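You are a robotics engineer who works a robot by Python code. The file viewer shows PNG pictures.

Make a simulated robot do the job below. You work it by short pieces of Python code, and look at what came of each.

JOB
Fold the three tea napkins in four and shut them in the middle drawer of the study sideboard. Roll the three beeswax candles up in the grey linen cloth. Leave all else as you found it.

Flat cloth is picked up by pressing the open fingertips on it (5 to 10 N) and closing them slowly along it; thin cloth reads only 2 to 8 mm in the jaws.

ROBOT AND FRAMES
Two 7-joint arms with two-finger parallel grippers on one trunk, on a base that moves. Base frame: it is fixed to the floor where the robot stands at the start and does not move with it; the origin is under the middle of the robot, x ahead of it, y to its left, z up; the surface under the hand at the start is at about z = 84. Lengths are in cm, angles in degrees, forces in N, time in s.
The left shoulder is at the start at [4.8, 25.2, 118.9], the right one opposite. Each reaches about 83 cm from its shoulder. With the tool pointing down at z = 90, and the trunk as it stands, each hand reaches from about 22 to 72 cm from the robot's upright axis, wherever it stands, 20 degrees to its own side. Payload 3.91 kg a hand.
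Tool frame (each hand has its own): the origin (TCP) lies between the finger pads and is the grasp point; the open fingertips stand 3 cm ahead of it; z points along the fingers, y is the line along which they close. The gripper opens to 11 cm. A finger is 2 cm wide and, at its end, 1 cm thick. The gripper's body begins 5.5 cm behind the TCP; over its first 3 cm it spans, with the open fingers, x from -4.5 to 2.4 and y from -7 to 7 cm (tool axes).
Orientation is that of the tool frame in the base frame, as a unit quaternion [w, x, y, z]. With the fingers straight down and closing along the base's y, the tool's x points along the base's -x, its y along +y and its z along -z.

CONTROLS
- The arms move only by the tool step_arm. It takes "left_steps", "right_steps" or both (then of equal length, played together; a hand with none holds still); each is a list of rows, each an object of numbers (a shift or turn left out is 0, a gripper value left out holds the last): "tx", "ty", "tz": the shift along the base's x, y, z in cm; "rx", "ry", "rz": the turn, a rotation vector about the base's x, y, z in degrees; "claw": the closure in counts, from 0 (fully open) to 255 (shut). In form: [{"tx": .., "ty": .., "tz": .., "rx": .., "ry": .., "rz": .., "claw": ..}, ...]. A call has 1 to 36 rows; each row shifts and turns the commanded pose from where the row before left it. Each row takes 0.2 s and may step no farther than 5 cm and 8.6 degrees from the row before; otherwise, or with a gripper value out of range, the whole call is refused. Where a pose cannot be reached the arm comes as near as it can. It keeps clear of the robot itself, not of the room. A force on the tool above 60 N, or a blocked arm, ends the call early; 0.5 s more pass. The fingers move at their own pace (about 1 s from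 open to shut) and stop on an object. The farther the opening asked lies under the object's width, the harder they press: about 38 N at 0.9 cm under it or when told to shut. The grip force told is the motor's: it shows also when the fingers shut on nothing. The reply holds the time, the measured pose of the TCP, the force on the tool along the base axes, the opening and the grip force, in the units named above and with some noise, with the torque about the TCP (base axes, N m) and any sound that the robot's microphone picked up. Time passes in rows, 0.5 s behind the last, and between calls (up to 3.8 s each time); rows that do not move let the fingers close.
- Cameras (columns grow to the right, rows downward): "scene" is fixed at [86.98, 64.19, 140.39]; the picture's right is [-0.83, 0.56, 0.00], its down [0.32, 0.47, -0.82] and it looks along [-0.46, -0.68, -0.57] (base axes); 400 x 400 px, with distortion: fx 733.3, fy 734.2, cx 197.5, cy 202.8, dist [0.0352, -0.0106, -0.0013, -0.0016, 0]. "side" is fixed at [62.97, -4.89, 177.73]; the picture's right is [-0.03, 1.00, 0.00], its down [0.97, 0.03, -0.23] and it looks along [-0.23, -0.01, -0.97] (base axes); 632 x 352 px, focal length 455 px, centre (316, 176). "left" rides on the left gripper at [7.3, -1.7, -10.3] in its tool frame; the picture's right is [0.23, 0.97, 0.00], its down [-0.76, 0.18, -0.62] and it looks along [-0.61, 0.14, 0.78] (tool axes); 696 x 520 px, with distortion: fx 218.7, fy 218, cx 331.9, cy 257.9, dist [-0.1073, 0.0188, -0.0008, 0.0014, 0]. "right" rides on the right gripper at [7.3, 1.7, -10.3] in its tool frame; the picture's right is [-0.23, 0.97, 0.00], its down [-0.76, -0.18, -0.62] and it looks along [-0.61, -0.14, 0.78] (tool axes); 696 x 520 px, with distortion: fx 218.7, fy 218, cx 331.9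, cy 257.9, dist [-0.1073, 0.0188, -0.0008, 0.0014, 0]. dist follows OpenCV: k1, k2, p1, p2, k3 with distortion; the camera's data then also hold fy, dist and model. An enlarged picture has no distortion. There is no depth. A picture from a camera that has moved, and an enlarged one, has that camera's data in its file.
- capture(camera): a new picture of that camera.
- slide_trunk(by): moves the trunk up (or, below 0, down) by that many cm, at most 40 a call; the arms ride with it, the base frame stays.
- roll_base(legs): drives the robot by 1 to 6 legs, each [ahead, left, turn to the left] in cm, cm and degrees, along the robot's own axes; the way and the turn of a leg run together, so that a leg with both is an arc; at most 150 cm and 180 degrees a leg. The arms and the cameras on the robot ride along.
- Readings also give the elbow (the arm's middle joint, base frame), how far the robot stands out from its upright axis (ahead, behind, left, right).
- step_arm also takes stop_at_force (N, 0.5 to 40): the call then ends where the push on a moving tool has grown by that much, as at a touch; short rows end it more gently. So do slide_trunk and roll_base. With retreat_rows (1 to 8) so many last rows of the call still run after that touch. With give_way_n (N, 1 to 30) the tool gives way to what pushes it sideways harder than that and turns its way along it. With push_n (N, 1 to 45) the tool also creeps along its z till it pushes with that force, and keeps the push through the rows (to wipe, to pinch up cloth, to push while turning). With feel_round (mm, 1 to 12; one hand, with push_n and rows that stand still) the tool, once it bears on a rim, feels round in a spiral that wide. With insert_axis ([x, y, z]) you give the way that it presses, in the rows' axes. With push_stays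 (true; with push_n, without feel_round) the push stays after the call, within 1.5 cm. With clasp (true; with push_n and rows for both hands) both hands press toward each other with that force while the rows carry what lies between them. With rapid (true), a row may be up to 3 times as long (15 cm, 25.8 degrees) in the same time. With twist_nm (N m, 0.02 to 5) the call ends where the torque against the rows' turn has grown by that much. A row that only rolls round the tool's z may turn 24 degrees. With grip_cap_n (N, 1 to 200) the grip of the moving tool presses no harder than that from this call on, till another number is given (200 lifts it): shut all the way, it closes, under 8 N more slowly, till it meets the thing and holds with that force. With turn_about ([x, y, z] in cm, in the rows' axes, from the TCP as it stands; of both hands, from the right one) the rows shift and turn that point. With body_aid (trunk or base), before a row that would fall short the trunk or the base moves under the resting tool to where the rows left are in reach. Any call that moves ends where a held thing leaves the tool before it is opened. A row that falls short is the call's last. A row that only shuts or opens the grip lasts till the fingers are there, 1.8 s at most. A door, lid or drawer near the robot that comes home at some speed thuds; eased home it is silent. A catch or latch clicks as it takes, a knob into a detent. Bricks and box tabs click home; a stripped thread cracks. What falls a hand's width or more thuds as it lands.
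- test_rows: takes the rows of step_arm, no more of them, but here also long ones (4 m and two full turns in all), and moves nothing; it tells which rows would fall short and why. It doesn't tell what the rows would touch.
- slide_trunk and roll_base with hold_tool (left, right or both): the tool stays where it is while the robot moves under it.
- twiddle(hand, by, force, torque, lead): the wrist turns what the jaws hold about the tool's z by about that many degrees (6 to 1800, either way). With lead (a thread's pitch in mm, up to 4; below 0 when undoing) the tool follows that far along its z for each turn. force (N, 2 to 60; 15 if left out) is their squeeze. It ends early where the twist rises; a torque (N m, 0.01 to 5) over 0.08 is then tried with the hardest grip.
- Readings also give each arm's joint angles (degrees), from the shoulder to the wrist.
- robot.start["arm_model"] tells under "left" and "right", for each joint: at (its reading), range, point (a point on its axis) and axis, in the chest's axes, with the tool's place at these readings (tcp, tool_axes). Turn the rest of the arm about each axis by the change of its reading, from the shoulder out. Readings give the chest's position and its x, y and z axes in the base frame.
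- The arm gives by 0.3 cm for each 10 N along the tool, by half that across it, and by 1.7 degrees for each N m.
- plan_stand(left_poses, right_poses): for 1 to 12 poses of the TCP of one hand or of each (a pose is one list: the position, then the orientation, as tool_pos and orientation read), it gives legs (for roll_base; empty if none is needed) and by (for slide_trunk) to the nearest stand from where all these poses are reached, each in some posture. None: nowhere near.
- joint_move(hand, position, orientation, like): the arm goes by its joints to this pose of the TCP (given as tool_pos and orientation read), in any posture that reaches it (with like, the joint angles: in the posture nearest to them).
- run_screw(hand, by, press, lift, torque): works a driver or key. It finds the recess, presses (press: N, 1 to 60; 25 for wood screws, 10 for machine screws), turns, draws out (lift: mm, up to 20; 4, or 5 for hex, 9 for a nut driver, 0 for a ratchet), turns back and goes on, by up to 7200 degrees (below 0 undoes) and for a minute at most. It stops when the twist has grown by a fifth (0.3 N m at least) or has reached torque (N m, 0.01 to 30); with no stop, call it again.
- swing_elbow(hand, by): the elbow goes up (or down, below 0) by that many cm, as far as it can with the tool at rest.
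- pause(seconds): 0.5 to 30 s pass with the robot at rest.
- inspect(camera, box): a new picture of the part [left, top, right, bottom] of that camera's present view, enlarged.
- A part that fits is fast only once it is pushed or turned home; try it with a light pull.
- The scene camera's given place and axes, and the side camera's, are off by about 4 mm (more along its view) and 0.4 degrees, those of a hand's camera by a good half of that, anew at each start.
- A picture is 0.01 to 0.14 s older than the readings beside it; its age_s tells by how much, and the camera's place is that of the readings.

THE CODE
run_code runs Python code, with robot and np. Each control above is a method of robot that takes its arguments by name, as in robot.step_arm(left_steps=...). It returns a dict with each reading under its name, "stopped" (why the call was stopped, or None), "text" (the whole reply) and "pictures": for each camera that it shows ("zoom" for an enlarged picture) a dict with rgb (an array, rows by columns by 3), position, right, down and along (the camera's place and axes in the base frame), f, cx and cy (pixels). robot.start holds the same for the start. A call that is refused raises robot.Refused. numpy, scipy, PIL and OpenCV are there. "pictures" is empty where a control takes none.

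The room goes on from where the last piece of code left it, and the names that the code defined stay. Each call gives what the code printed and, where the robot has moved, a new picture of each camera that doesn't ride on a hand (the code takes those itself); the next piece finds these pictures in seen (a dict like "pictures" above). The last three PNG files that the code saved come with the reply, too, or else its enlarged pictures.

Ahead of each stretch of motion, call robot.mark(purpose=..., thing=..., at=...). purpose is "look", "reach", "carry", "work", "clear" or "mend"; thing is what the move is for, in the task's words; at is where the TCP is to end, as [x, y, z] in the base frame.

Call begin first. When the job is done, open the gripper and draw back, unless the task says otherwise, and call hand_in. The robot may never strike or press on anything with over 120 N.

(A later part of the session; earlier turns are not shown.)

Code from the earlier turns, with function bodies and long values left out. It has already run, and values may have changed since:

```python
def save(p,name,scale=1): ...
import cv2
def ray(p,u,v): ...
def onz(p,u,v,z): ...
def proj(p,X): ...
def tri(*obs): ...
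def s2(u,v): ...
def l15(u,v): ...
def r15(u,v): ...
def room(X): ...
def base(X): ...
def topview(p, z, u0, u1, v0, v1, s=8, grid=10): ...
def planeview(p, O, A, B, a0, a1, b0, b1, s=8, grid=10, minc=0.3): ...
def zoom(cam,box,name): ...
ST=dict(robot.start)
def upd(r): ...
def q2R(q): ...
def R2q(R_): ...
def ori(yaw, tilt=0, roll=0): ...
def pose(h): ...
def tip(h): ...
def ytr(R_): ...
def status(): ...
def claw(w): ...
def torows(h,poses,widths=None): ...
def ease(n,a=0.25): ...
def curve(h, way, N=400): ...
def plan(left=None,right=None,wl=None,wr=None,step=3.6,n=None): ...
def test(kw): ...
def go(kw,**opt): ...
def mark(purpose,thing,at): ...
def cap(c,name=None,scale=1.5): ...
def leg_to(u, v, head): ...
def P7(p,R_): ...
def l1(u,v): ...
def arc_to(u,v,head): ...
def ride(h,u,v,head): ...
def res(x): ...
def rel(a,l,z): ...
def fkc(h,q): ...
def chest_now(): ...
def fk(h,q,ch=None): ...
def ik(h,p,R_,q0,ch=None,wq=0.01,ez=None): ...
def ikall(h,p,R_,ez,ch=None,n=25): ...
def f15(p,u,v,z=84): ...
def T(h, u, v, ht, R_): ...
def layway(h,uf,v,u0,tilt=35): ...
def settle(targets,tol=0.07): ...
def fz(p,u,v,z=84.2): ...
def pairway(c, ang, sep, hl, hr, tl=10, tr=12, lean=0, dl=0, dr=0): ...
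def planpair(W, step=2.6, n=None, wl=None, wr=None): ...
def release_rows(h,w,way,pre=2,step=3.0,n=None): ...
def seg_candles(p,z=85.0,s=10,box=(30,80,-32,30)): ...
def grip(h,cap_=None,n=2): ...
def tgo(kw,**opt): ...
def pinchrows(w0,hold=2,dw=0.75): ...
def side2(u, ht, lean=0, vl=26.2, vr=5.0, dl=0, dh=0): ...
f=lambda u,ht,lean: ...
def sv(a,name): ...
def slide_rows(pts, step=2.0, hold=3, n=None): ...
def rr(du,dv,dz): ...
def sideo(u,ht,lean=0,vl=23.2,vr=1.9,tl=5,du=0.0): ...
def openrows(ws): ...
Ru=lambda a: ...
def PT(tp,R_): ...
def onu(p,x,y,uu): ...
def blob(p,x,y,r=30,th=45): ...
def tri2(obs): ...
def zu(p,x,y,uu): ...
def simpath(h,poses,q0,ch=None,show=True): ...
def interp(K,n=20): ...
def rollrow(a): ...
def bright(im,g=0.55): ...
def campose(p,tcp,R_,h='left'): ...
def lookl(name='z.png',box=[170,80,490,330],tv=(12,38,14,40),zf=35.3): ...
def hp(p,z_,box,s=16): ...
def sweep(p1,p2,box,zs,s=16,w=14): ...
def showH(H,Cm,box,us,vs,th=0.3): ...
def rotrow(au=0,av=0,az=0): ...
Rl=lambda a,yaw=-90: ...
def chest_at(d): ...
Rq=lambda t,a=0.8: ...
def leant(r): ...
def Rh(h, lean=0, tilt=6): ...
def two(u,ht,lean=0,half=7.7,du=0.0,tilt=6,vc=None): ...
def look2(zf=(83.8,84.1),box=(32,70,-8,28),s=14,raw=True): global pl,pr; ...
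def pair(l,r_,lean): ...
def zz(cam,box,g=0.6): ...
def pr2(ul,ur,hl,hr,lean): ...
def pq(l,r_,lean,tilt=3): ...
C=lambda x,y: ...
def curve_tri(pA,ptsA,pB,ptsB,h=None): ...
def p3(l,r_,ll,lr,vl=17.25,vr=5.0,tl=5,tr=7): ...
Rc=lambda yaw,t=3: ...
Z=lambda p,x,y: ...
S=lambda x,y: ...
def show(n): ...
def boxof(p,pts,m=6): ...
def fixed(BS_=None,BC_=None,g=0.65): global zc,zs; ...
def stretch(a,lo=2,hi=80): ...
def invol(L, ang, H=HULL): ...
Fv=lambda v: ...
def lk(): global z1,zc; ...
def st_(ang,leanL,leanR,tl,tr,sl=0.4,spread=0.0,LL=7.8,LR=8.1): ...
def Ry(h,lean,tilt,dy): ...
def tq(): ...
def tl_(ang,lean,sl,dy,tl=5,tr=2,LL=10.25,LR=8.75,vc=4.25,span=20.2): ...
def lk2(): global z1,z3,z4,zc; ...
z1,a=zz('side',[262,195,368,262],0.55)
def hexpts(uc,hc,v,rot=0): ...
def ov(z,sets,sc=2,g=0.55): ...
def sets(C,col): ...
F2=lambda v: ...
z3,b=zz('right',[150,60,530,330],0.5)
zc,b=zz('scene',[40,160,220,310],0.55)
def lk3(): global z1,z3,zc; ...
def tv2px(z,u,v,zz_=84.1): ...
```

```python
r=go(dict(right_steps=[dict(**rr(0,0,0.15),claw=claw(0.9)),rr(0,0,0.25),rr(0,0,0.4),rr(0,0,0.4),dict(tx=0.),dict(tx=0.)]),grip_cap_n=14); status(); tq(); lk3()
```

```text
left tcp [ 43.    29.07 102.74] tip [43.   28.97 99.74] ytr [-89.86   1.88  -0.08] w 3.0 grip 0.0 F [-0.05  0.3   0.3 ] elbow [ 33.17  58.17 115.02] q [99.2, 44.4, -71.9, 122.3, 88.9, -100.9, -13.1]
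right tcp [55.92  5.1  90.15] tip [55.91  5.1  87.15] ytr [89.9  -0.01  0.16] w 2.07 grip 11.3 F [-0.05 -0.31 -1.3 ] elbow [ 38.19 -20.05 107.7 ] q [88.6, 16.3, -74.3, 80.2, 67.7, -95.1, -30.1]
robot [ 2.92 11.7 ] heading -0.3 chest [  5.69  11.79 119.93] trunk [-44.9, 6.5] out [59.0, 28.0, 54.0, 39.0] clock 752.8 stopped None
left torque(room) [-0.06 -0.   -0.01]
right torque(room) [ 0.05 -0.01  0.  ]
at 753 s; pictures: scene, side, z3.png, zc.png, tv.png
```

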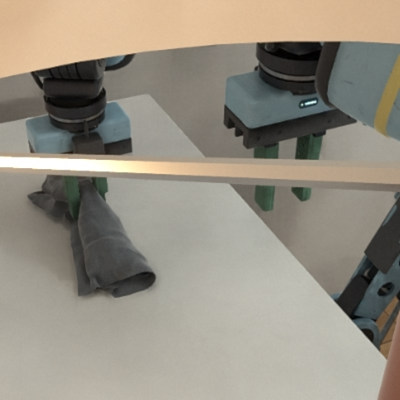

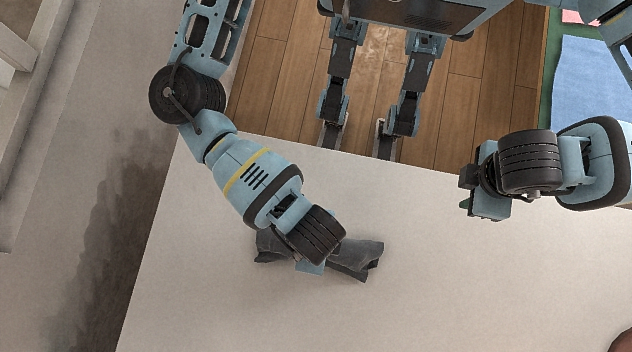

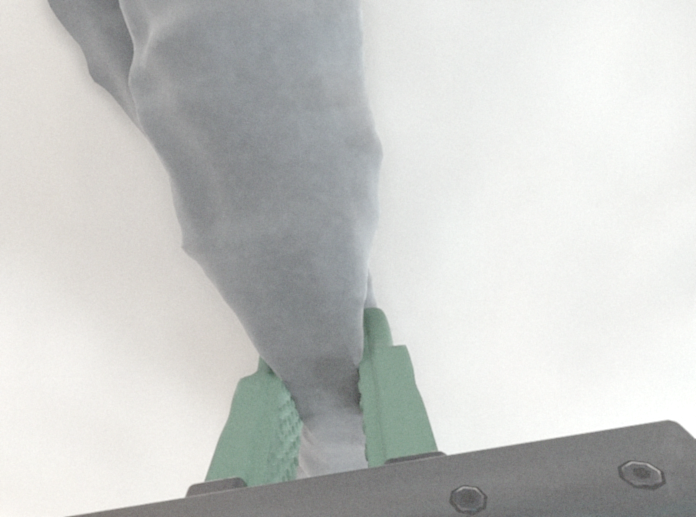

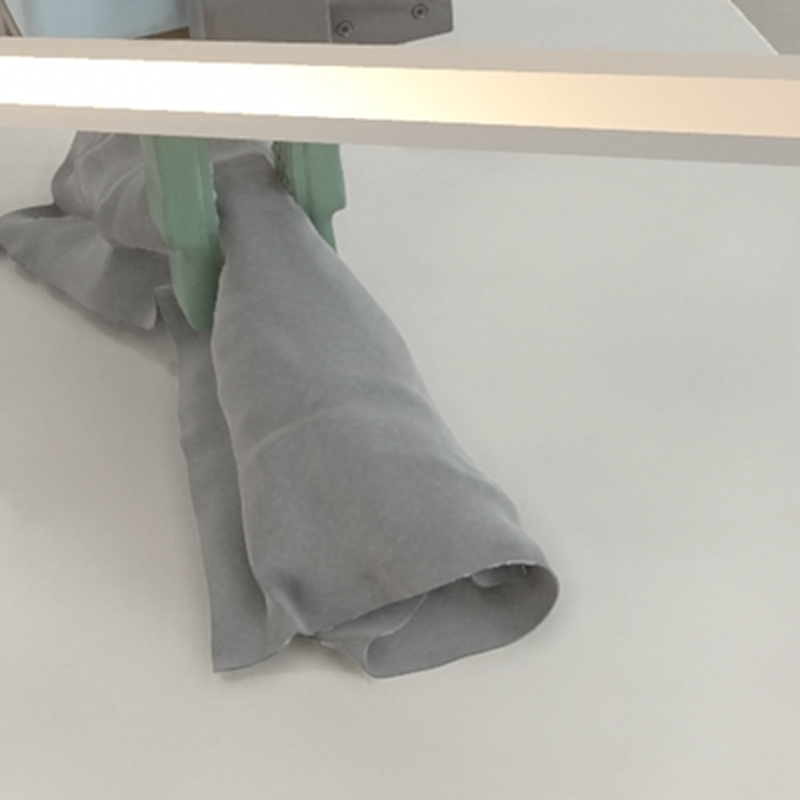

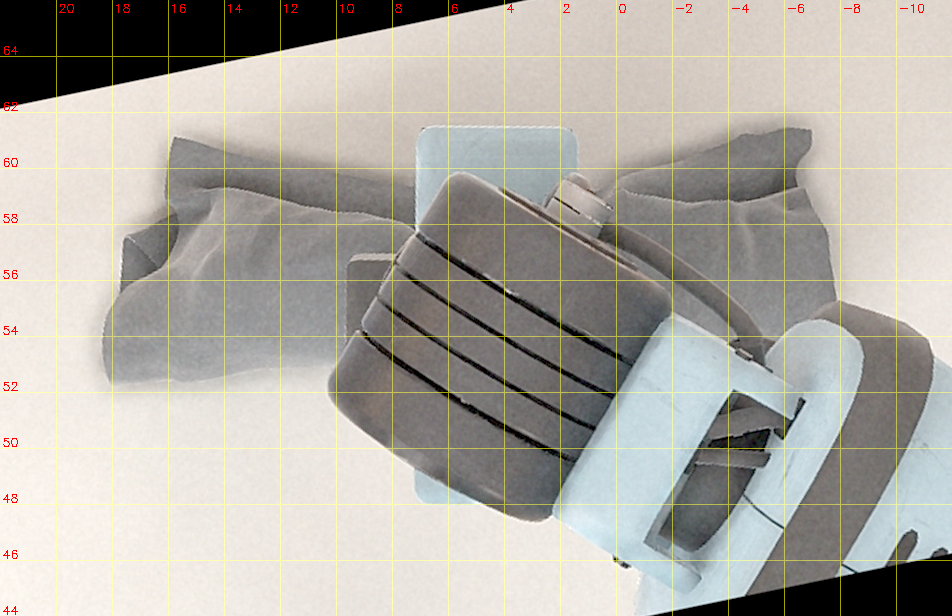

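```python
WR=[T('right',55.0,5.0,5.4,Ry('right',-4,0,0)),T('right',48.5,4.2,7.0,Ry('right',-26,0,0)),T('right',41.3,3.2,6.4,Ry('right',-48,0,0))]
mark('carry','grey linen cloth',WR[-1][0])
r=tgo(plan(right=WR,step=2.8)); status(); tq()
def lk4():
    global z3,zc,z1
    z3,b=zz('right',[120,0,560,330],0.5); sv(b,'z3.png')
    zc,b=zz('scene',[100,120,300,300],0.55); sv(cv2.resize(b.astype(np.uint8),None,fx=2,fy=2,interpolation=cv2.INTER_CUBIC),'zc.png')
    z1,a=zz('side',[235,135,395,250],0.55)
    tv=topview(z1,84.1,33,56,-14,20,s=28,grid=2); sv(bright(tv,0.55),'tv.png')
lk4()
```

```text
left tcp [ 43.    29.06 102.75] tip [43.   28.96 99.75] ytr [-89.86   1.88  -0.08] w 3.0 grip 0.0 F [-0.13  0.18 -0.1 ] elbow [ 33.17  58.16 114.9 ] q [99.4, 44.4, -71.8, 122.4, 89.0, -101.1, -13.0]
right tcp [43.56  3.22 92.5 ] tip [41.33  3.21 90.49] ytr [90.26 -0.18 47.98] w 2.04 grip 11.8 F [-0.38 -0.17 -0.9 ] elbow [ 39.39 -20.65 111.9 ] q [98.6, 17.4, -95.3, 74.4, 121.6, -104.6, -30.8]
robot [ 2.91 11.71] heading -0.3 chest [  5.76  11.8  119.82] trunk [-44.9, 6.5] out [61.0, 28.0, 54.0, 39.0] clock 755.9 stopped None
left torque(room) [-0.05 -0.01 -0.01]
right torque(room) [ 0.04 -0.09 -0.02]
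at 756 s; pictures: scene, side, z3.png, zc.png, tv.png
```

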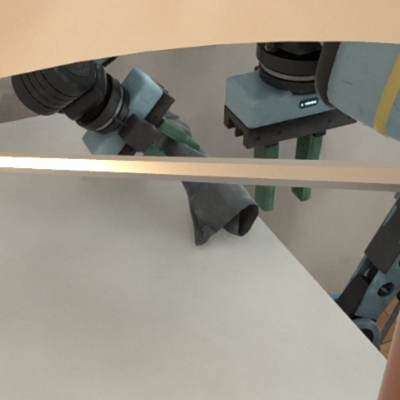

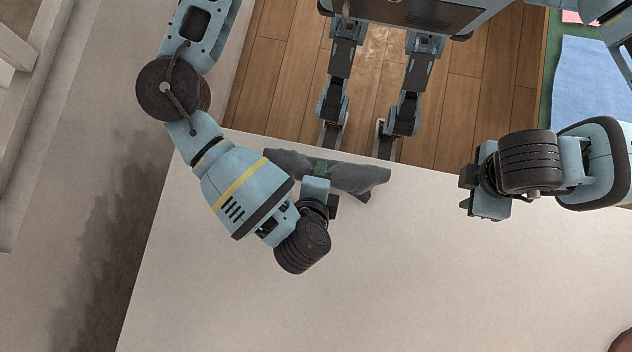

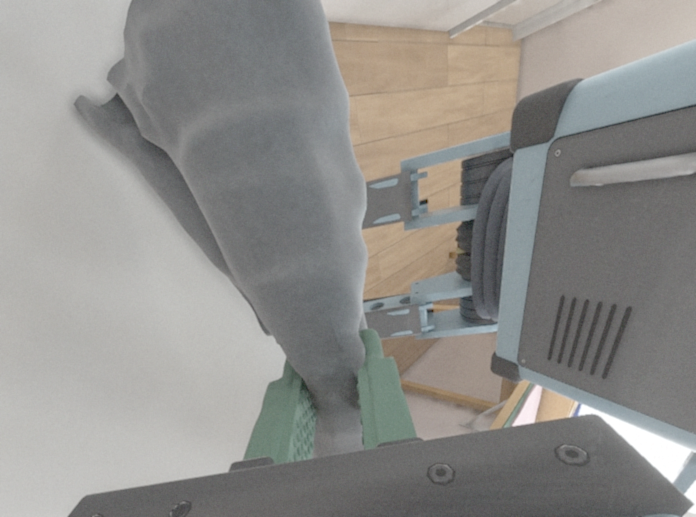

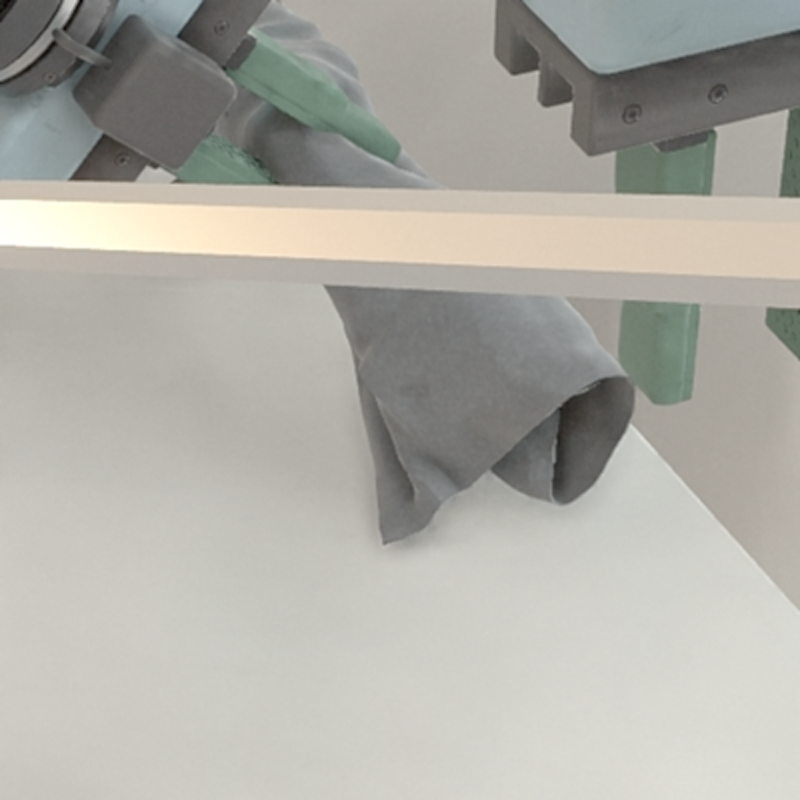

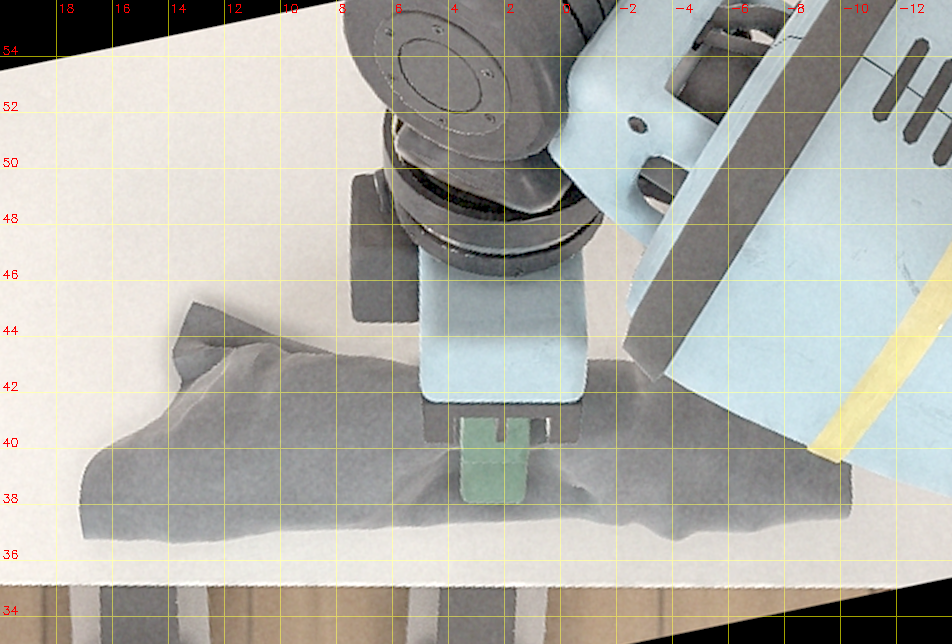

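```python
print('left tail corner',tri2([(zc,384/2,544/2),(z1,*tv2px(z1,45.2,13.1))]))
print('left crease',tri2([(zc,440/2,503/2),(z1,*tv2px(z1,43.4,13.8))]))
print('sleeve bottom',tri2([(zc,560/2,503/2),(z1,*tv2px(z1,38.6,17.1))]))
for z_ in(84.2,85,86): print(z_,'right corner',np.round(room(onz(z3,78,100,z_)),1),'mid edge',np.round(room(onz(z3,265,332,z_+2)),1))
```

```text
left tail corner (array([45.15, 13.13, 83.61]), [0.04681138708797196, 0.04681138708797182])
left crease (array([43.6 , 13.72, 85.12]), [0.016339826201590142, 0.016339826201579907])
sleeve bottom (array([40.03, 16.59, 86.33]), [0.8529465951927258, 0.8529465951927387])
84.2 right corner [44.7 -8.3 84.2] mid edge [42.3  1.6 86.2]
85 right corner [44.9 -8.1 85. ] mid edge [42.8  1.3 87. ]
86 right corner [45.2 -7.9 86. ] mid edge [43.3  0.9 88. ]
at 756 s; pictures: none, as the robot has not moved
```

```python
WR=[T('right',41.6,3.2,8.6,Ry('right',-52,0,0))]
mark('carry','grey linen cloth',WR[-1][0])
r=tgo(plan(right=WR,step=1.0,n=4)); status(); lk4()
```

```text
left tcp [ 42.99  29.06 102.72] tip [42.99 28.96 99.72] ytr [-89.86   1.88  -0.08] w 3.0 grip 0.1 F [ 0.03  0.41 -0.1 ] elbow [ 33.17  58.16 114.9 ] q [99.3, 44.4, -71.8, 122.3, 89.0, -101.0, -13.1]
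right tcp [43.95  3.23 94.46] tip [41.58  3.24 92.62] ytr [89.78 -0.05 52.11] w 2.04 grip 11.8 F [-0.16 -0.23 -1.1 ] elbow [ 39.72 -20.1  112.8 ] q [100.3, 16.5, -96.3, 71.3, 126.8, -107.5, -31.5]
robot [ 2.92 11.7 ] heading -0.3 chest [  5.75  11.79 119.84] trunk [-44.9, 6.5] out [62.0, 28.0, 54.0, 39.0] clock 757.4 stopped None
at 758 s; pictures: scene, side, z3.png, zc.png, tv.png
```

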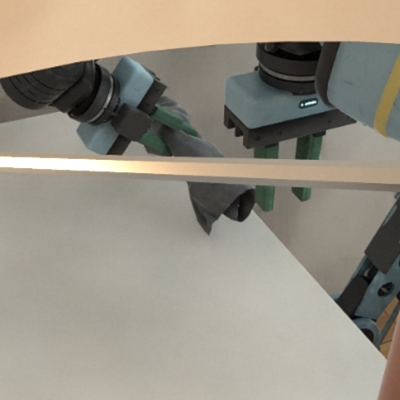

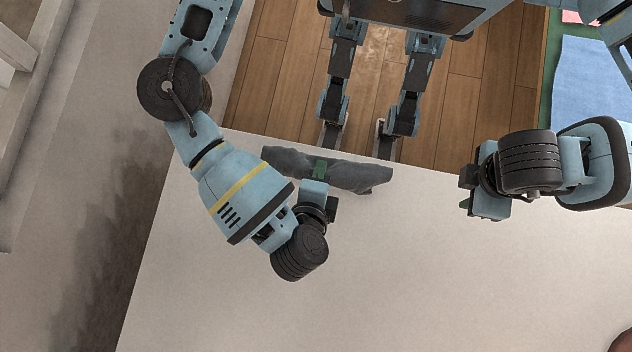

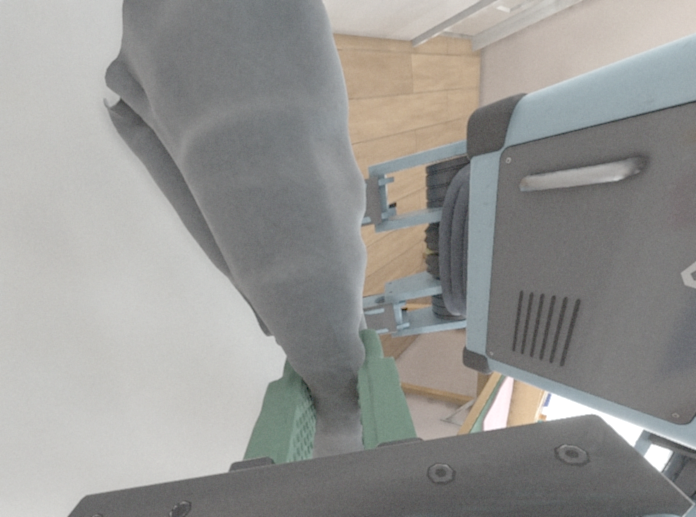

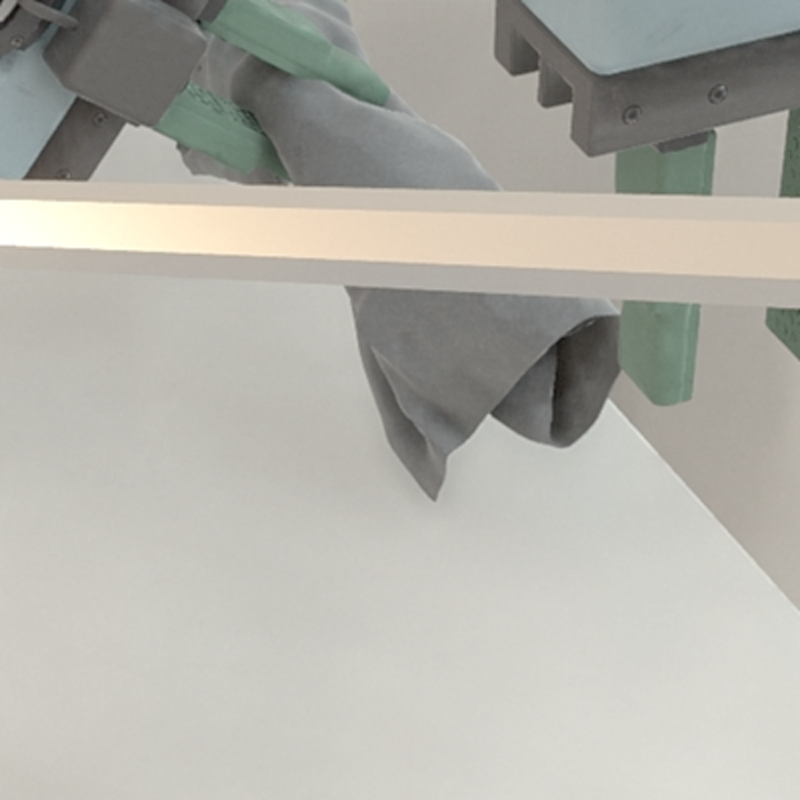

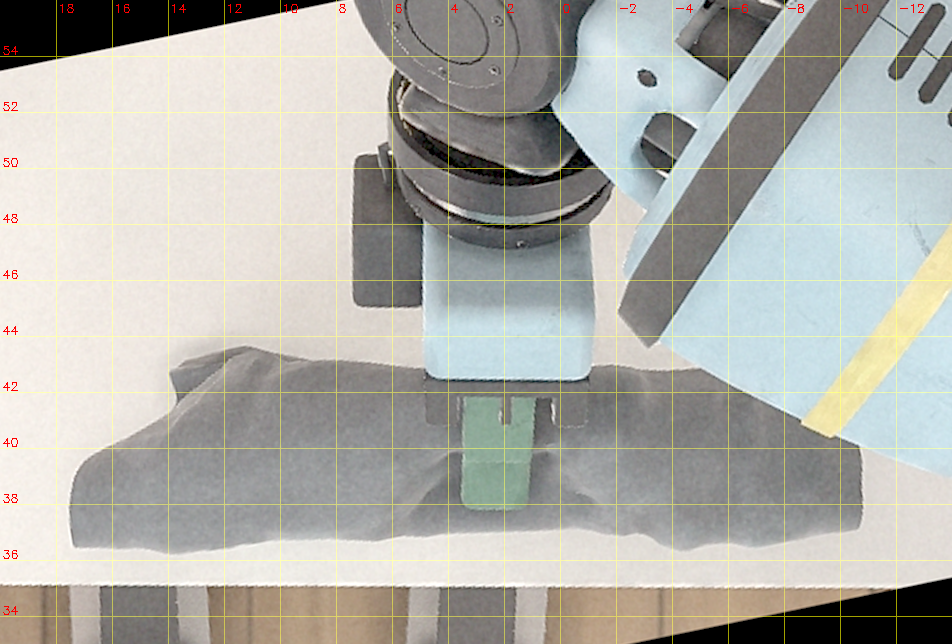

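```python
WR=[T('right',43.0,3.1,7.1,Ry('right',-52,0,0)),T('right',46.2,2.8,5.2,Ry('right',-50,0,0)),T('right',49.0,2.5,3.8,Ry('right',-46,0,0))]
mark('carry','grey linen cloth',WR[-1][0])
r=tgo(plan(right=WR,step=1.5)); status(); tq()
def lk5():
    global z3,zc,z1
    z3,b=zz('right',[120,0,560,330],0.5); sv(b,'z3.png')
    zc,b=zz('scene',[60,140,240,300],0.55); sv(cv2.resize(b.astype(np.uint8),None,fx=2,fy=2,interpolation=cv2.INTER_CUBIC),'zc.png')
    z1,a=zz('side',[228,160,388,270],0.55)
    tv=topview(z1,84.1,38,60,-14,20,s=28,grid=2); sv(bright(tv,0.55),'tv.png')
lk5()
```

```text
left tcp [ 42.98  29.05 102.74] tip [42.98 28.95 99.74] ytr [-89.86   1.88  -0.08] w 3.0 grip 0.1 F [0.05 0.31 0.1 ] elbow [ 33.17  58.16 114.9 ] q [99.4, 44.4, -71.8, 122.3, 89.0, -101.0, -13.1]
right tcp [51.08  2.46 89.95] tip [48.93  2.46 87.86] ytr [90.08  0.01 45.96] w 2.0 grip 11.7 F [-0.46 -0.28 -1.1 ] elbow [ 40.09 -14.12 111.39] q [98.0, 6.2, -97.5, 44.7, 116.4, -110.6, -49.0]
robot [ 2.92 11.7 ] heading -0.3 chest [  5.74  11.79 119.84] trunk [-44.9, 6.5] out [68.0, 28.0, 54.0, 33.0] clock 759.6 stopped None
left torque(room) [-0.05  0.    0.  ]
right torque(room) [ 0.05 -0.1  -0.02]
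at 760 s; pictures: scene, side, z3.png, zc.png, tv.png
```

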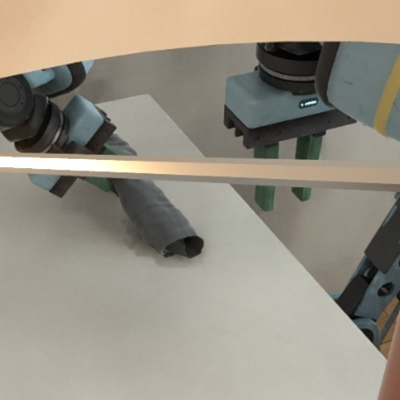

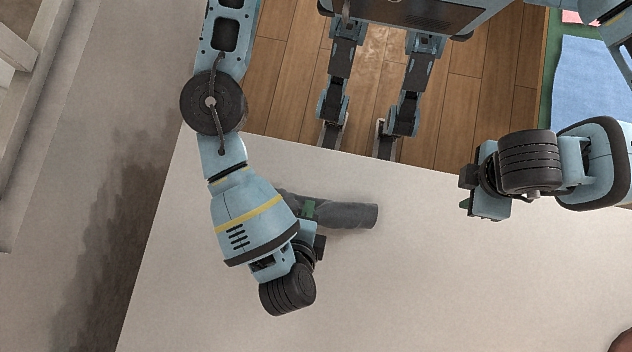

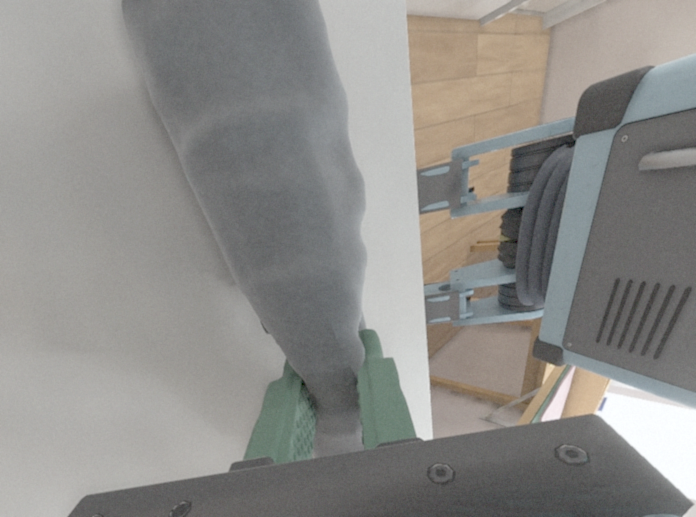

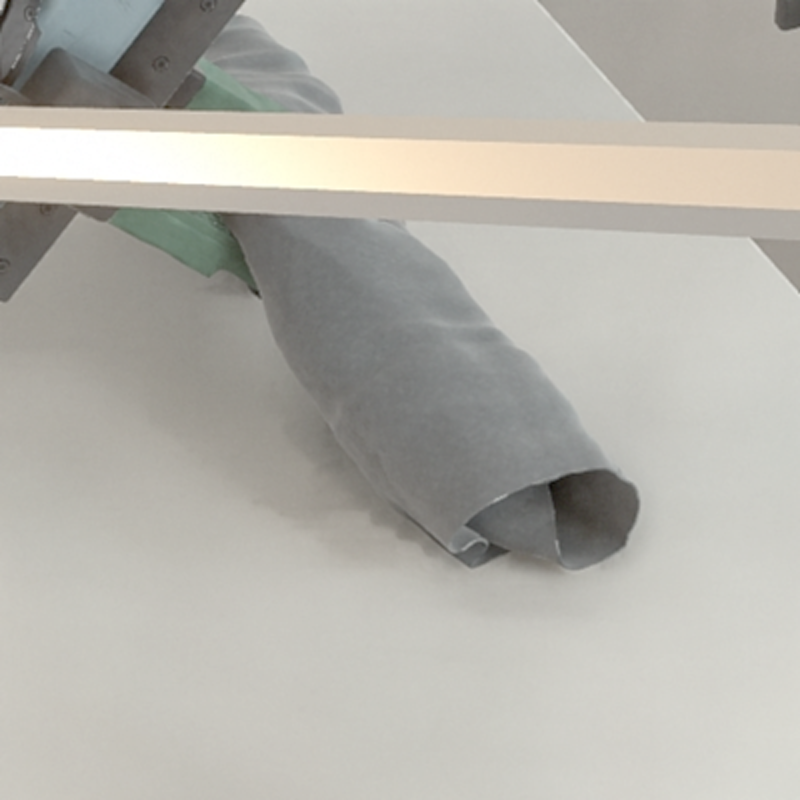

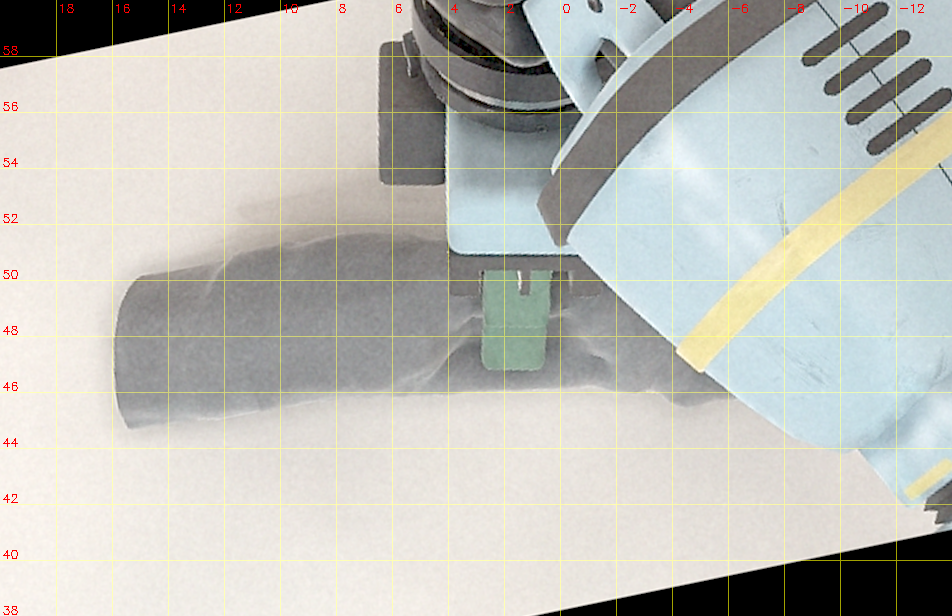

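```python
WR=[T('right',50.1,2.4,3.1,Ry('right',-44,0,0)),T('right',51.2,2.3,2.35,Ry('right',-42,0,0))]
mark('carry','grey linen cloth',WR[-1][0])
r=tgo(plan(right=WR,step=0.8),stop_at_force=4); status(); tq(); lk5()
```

```text
left tcp [ 42.97  29.06 102.73] tip [42.97 28.96 99.73] ytr [-89.86   1.88  -0.08] w 3.0 grip 0.1 F [0.03 0.41 0.1 ] elbow [ 33.17  58.16 114.9 ] q [99.3, 44.4, -71.8, 122.3, 89.0, -101.0, -13.1]
right tcp [53.28  2.32 88.7 ] tip [51.27  2.33 86.47] ytr [90.04  0.25 42.01] w 2.0 grip 12.0 F [-0.39 -0.68  2.  ] elbow [ 39.92 -12.03 111.08] q [97.6, 2.6, -97.9, 36.1, 112.8, -109.3, -54.9]
robot [ 2.92 11.7 ] heading -0.3 chest [  5.72  11.8  119.85] trunk [-44.9, 6.5] out [70.0, 28.0, 54.0, 31.0] clock 761.1 stopped None
left torque(room) [-0.06 -0.   -0.01]
right torque(room) [ 0.1  -0.02 -0.02]
at 761 s; pictures: scene, side, z3.png, zc.png, tv.png
```

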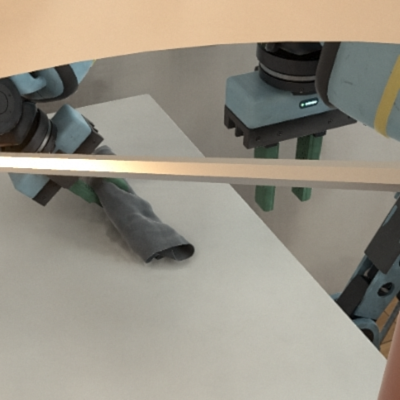

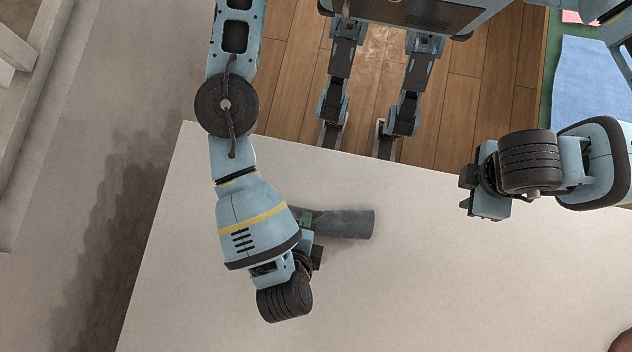

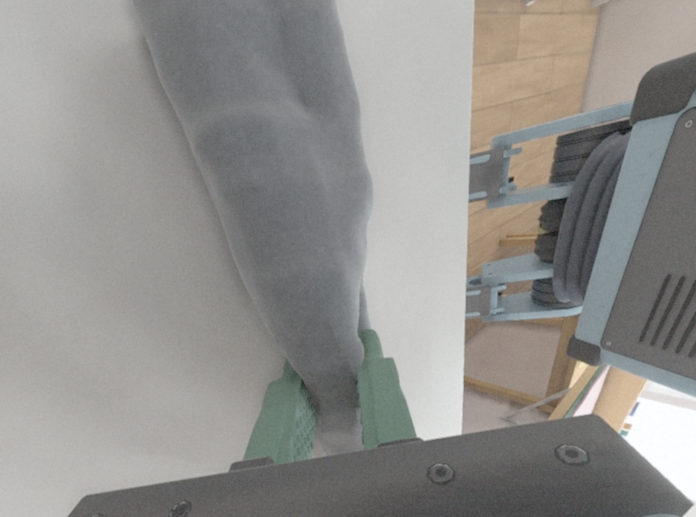

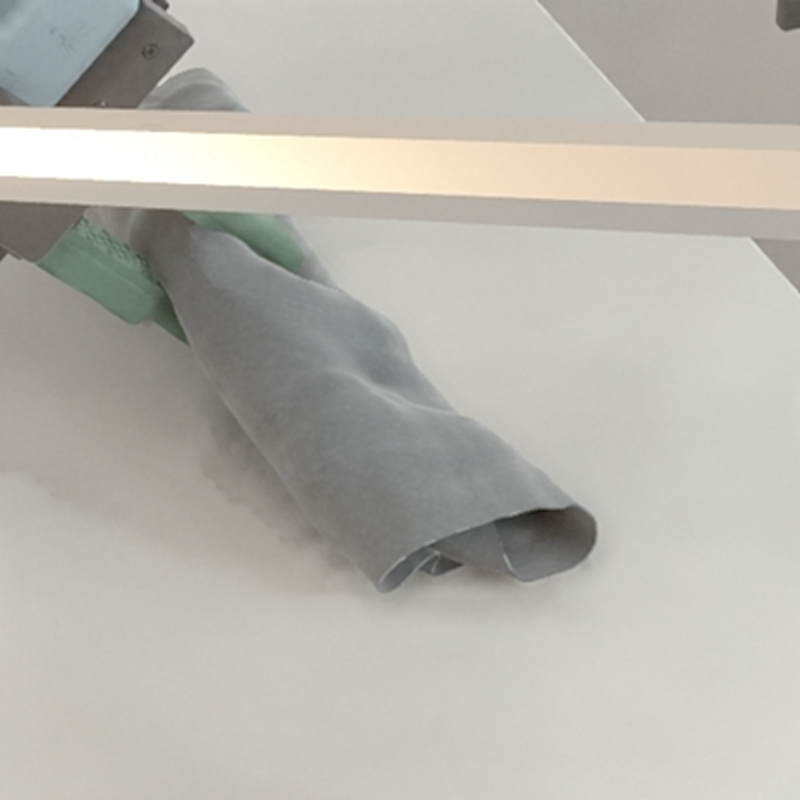

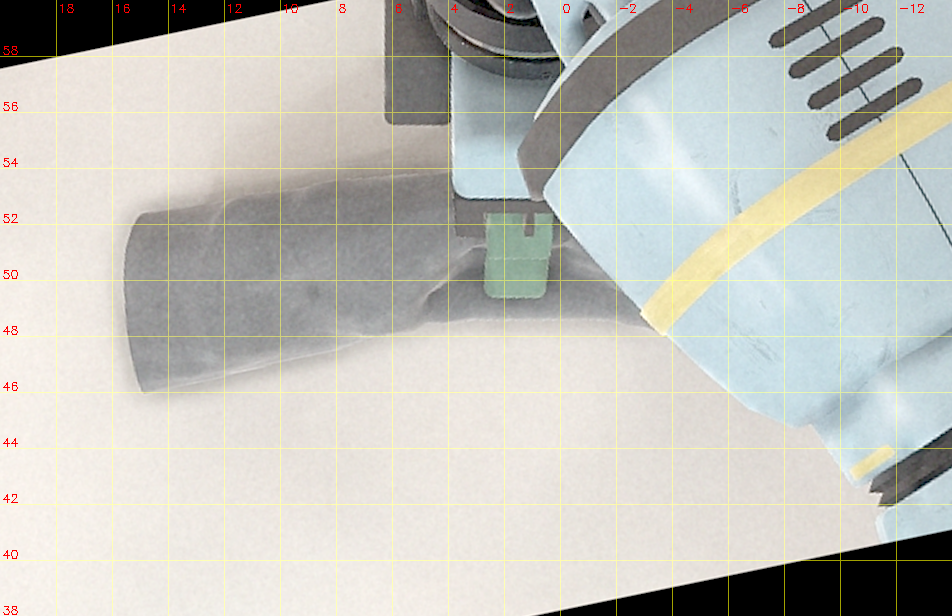

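```python
WR=[T('right',52.7,2.3,2.9,Ry('right',-40,0,0)),T('right',54.4,2.2,4.3,Ry('right',-34,0,0)),T('right',54.6,1.5,8.0,Ry('right',-22,0,0)),T('right',50,-6,14,Ry('right',-6,0,0))]
kw=plan(right=WR,step=2.2); n=len(kw['right_steps']); print(n)
for i,row in enumerate(kw['right_steps']): row['claw']=claw(float(np.interp(i,[0,1,4],[3.0,3.1,4.6])))
kw['right_steps']=[dict(claw=claw(3.0)),dict(tx=0.),dict(tx=0.)]+kw['right_steps']
mark('clear','grey linen cloth',WR[-1][0])
r=tgo(kw,grip_cap_n=200); status(); lk5()
pr=cap('right'); sv(bright(pr['rgb'],0.6),'z3.png')
```

```text
14
left tcp [ 42.97  29.05 102.74] tip [42.97 28.95 99.74] ytr [-89.86   1.88  -0.08] w 3.0 grip 0.1 F [0.08 0.12 0.1 ] elbow [ 33.27  58.18 114.9 ] q [99.5, 44.4, -71.7, 122.4, 89.1, -101.1, -13.0]
right tcp [ 50.24  -6.   101.  ] tip [49.94 -6.02 98.02] ytr [89.9  -0.27  5.75] w 4.59 grip 0.0 F [ 0.03 -0.2  -0.1 ] elbow [ 35.37 -31.72 122.41] q [118.6, 38.1, -98.8, 101.4, 100.2, -87.8, -27.7]
robot [ 2.92 11.7 ] heading -0.3 chest [  5.75  11.78 119.77] trunk [-44.9, 6.5] out [55.0, 28.0, 54.0, 50.0] clock 765.2 stopped None
at 765 s; pictures: scene, side, zc.png, tv.png, z3.png
```

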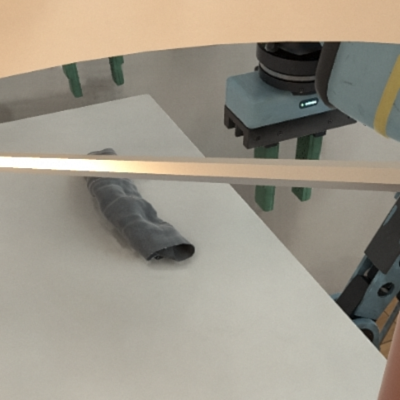

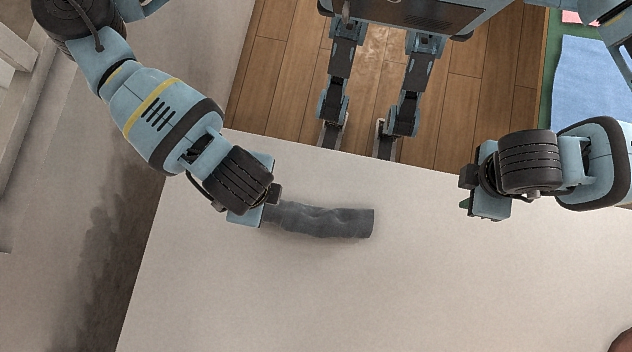

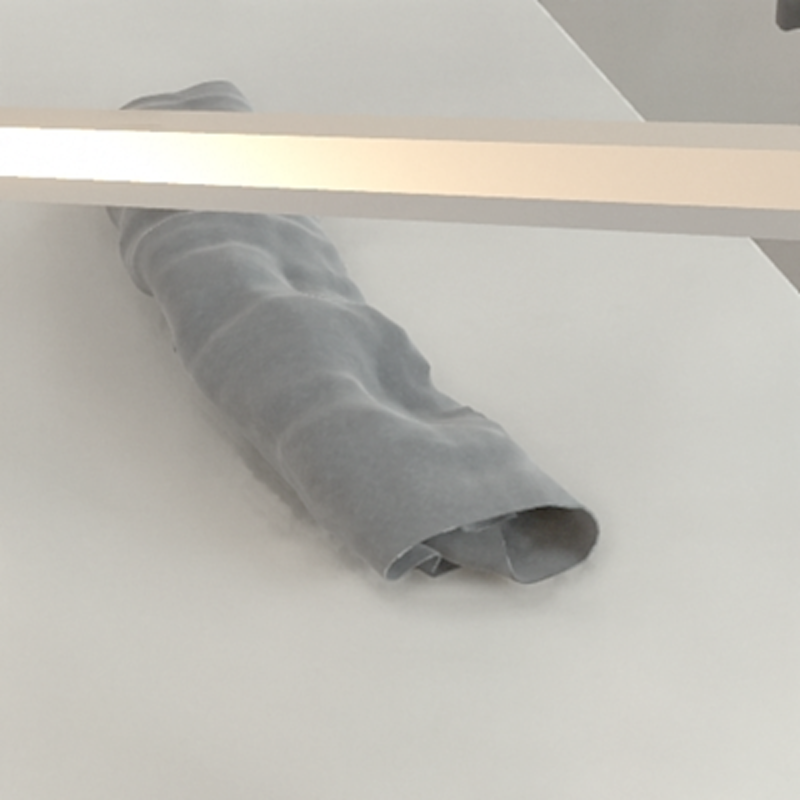

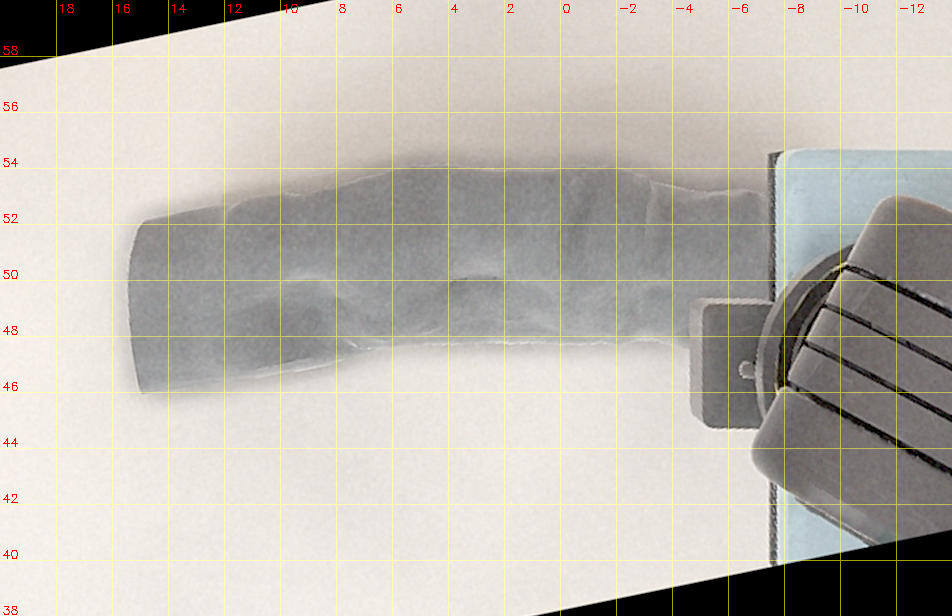

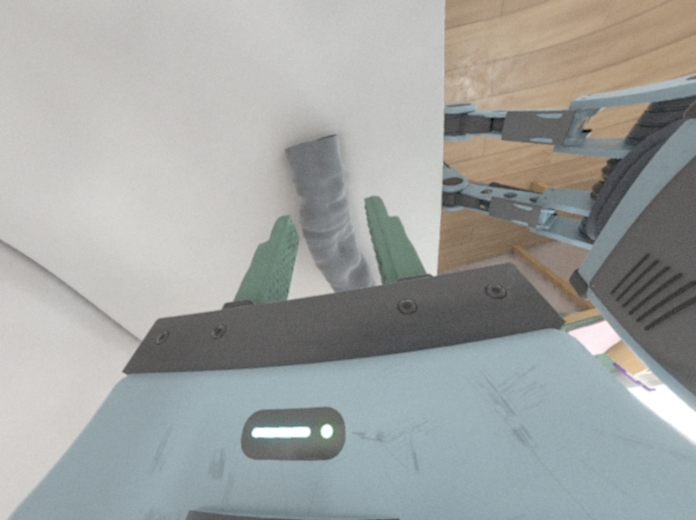

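```python
z3,b=zz('right',[255,115,405,300],0.55); sv(cv2.resize(b.astype(np.uint8),None,fx=1.5,fy=1.5,interpolation=cv2.INTER_CUBIC),'z3.png')
zc,b=zz('scene',[125,215,205,275],0.42); sv(cv2.resize(b.astype(np.uint8),None,fx=2,fy=2,interpolation=cv2.INTER_CUBIC),'zc.png')
z1,a=zz('side',[255,185,385,255],0.55); sv(cv2.resize(a.astype(np.uint8),None,fx=2,fy=2,interpolation=cv2.INTER_CUBIC),'z1.png')
for px in[(287,149),(339,135)]: print(np.round(room(onz(pr,*px,85)),1))
```

```text
[53.  -9.6 85. ]
[47.1 -9.5 85. ]
at 765 s; pictures: z3.png, zc.png, z1.png
```

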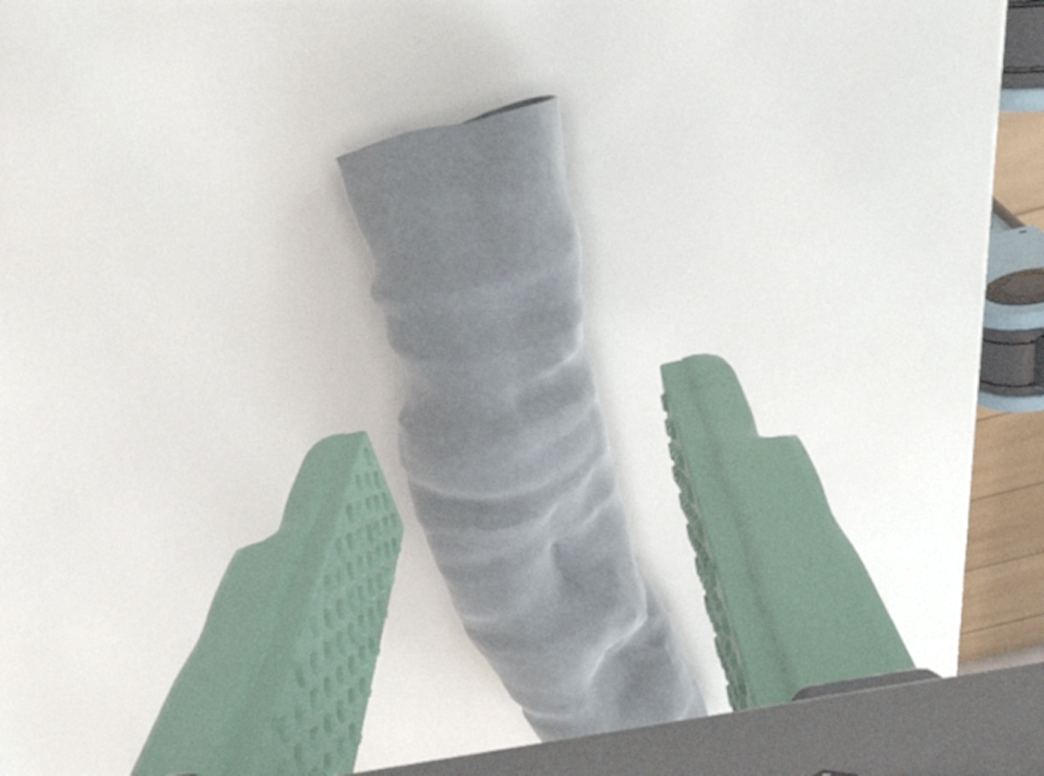

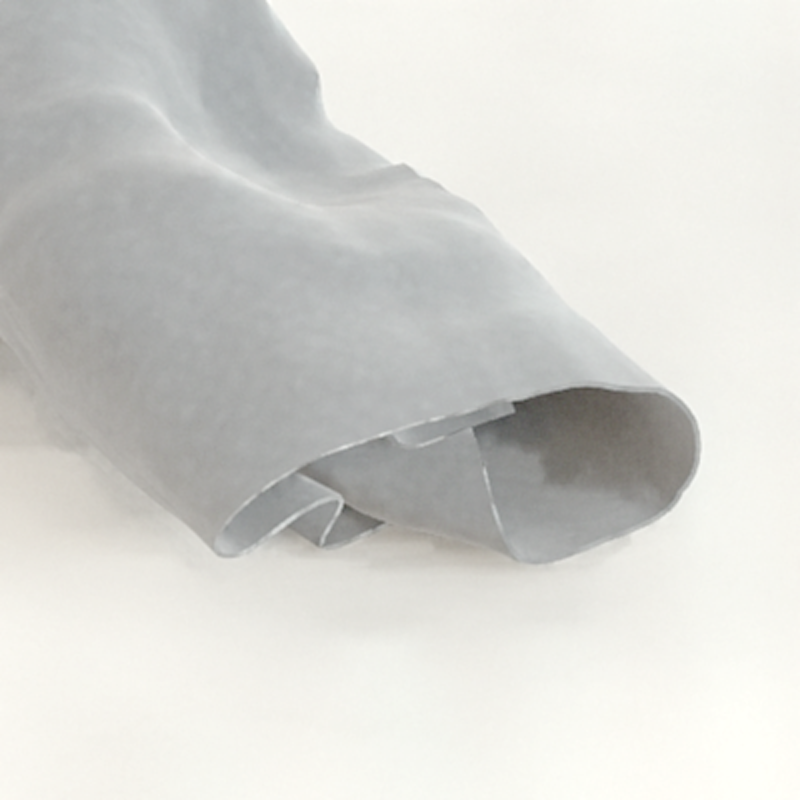

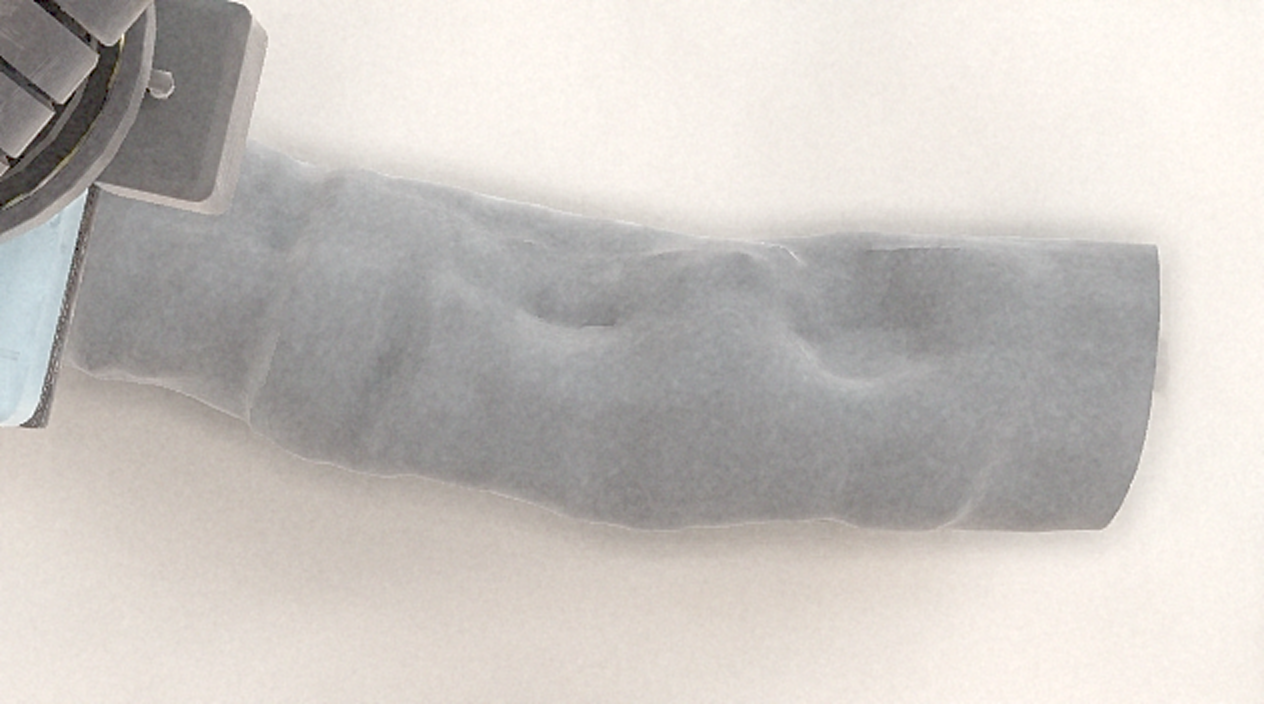

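```python
WR=[T('right',43,-5,21,Ry('right',0,-3,0))]
o=simpath('right',WR,ST['right_joint angles'],show=False); print(o[0][2].round(1))
kw=plan(right=WR,wr=10.9,step=2.6); n=len(kw['right_steps'])
kw['left_steps']=[dict(claw=0) for _ in range(n)]
for row in kw['right_steps']: row['claw']=0
mark('clear','grey linen cloth',WR[-1][0])
if o[0][2][1]>-35: r=tgo(kw)
status()
zc,b=zz('scene',[75,140,205,275],0.5); sv(cv2.resize(b.astype(np.uint8),None,fx=2,fy=2,interpolation=cv2.INTER_CUBIC),'zc.png')
pl=cap('left'); pr=cap('right'); sv(np.hstack([bright(pl['rgb'],0.7),bright(pr['rgb'],0.7)]),'hands.png')
z1,a=zz('side',[225,90,485,260],0.6); sv(cv2.resize(a.astype(np.uint8),None,fx=2,fy=2,interpolation=cv2.INTER_CUBIC),'z1.png')
```

```text
[ 33.7 -33.2 125.2]
left tcp [ 42.99  29.05 102.71] tip [42.99 28.95 99.71] ytr [-89.86   1.88  -0.08] w 10.95 grip 0.0 F [-0.05  0.3   0.2 ] elbow [ 33.17  58.16 115.  ] q [99.2, 44.3, -71.9, 122.2, 88.9, -100.9, -13.2]
right tcp [ 43.04  -4.82 107.98] tip [ 43.03  -4.96 104.98] ytr [90.23 -2.7   0.17] w 10.99 grip 0.0 F [-0.08 -0.12 -0.1 ] elbow [ 33.29 -33.21 126.71] q [127.3, 41.3, -95.1, 119.1, 103.4, -91.9, -13.2]
robot [ 2.91 11.71] heading -0.3 chest [  5.7   11.81 119.9 ] trunk [-44.9, 6.5] out [47.0, 28.0, 54.0, 52.0] clock 766.7 stopped None
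at 767 s; pictures: scene, side, zc.png, hands.png, z1.png
```

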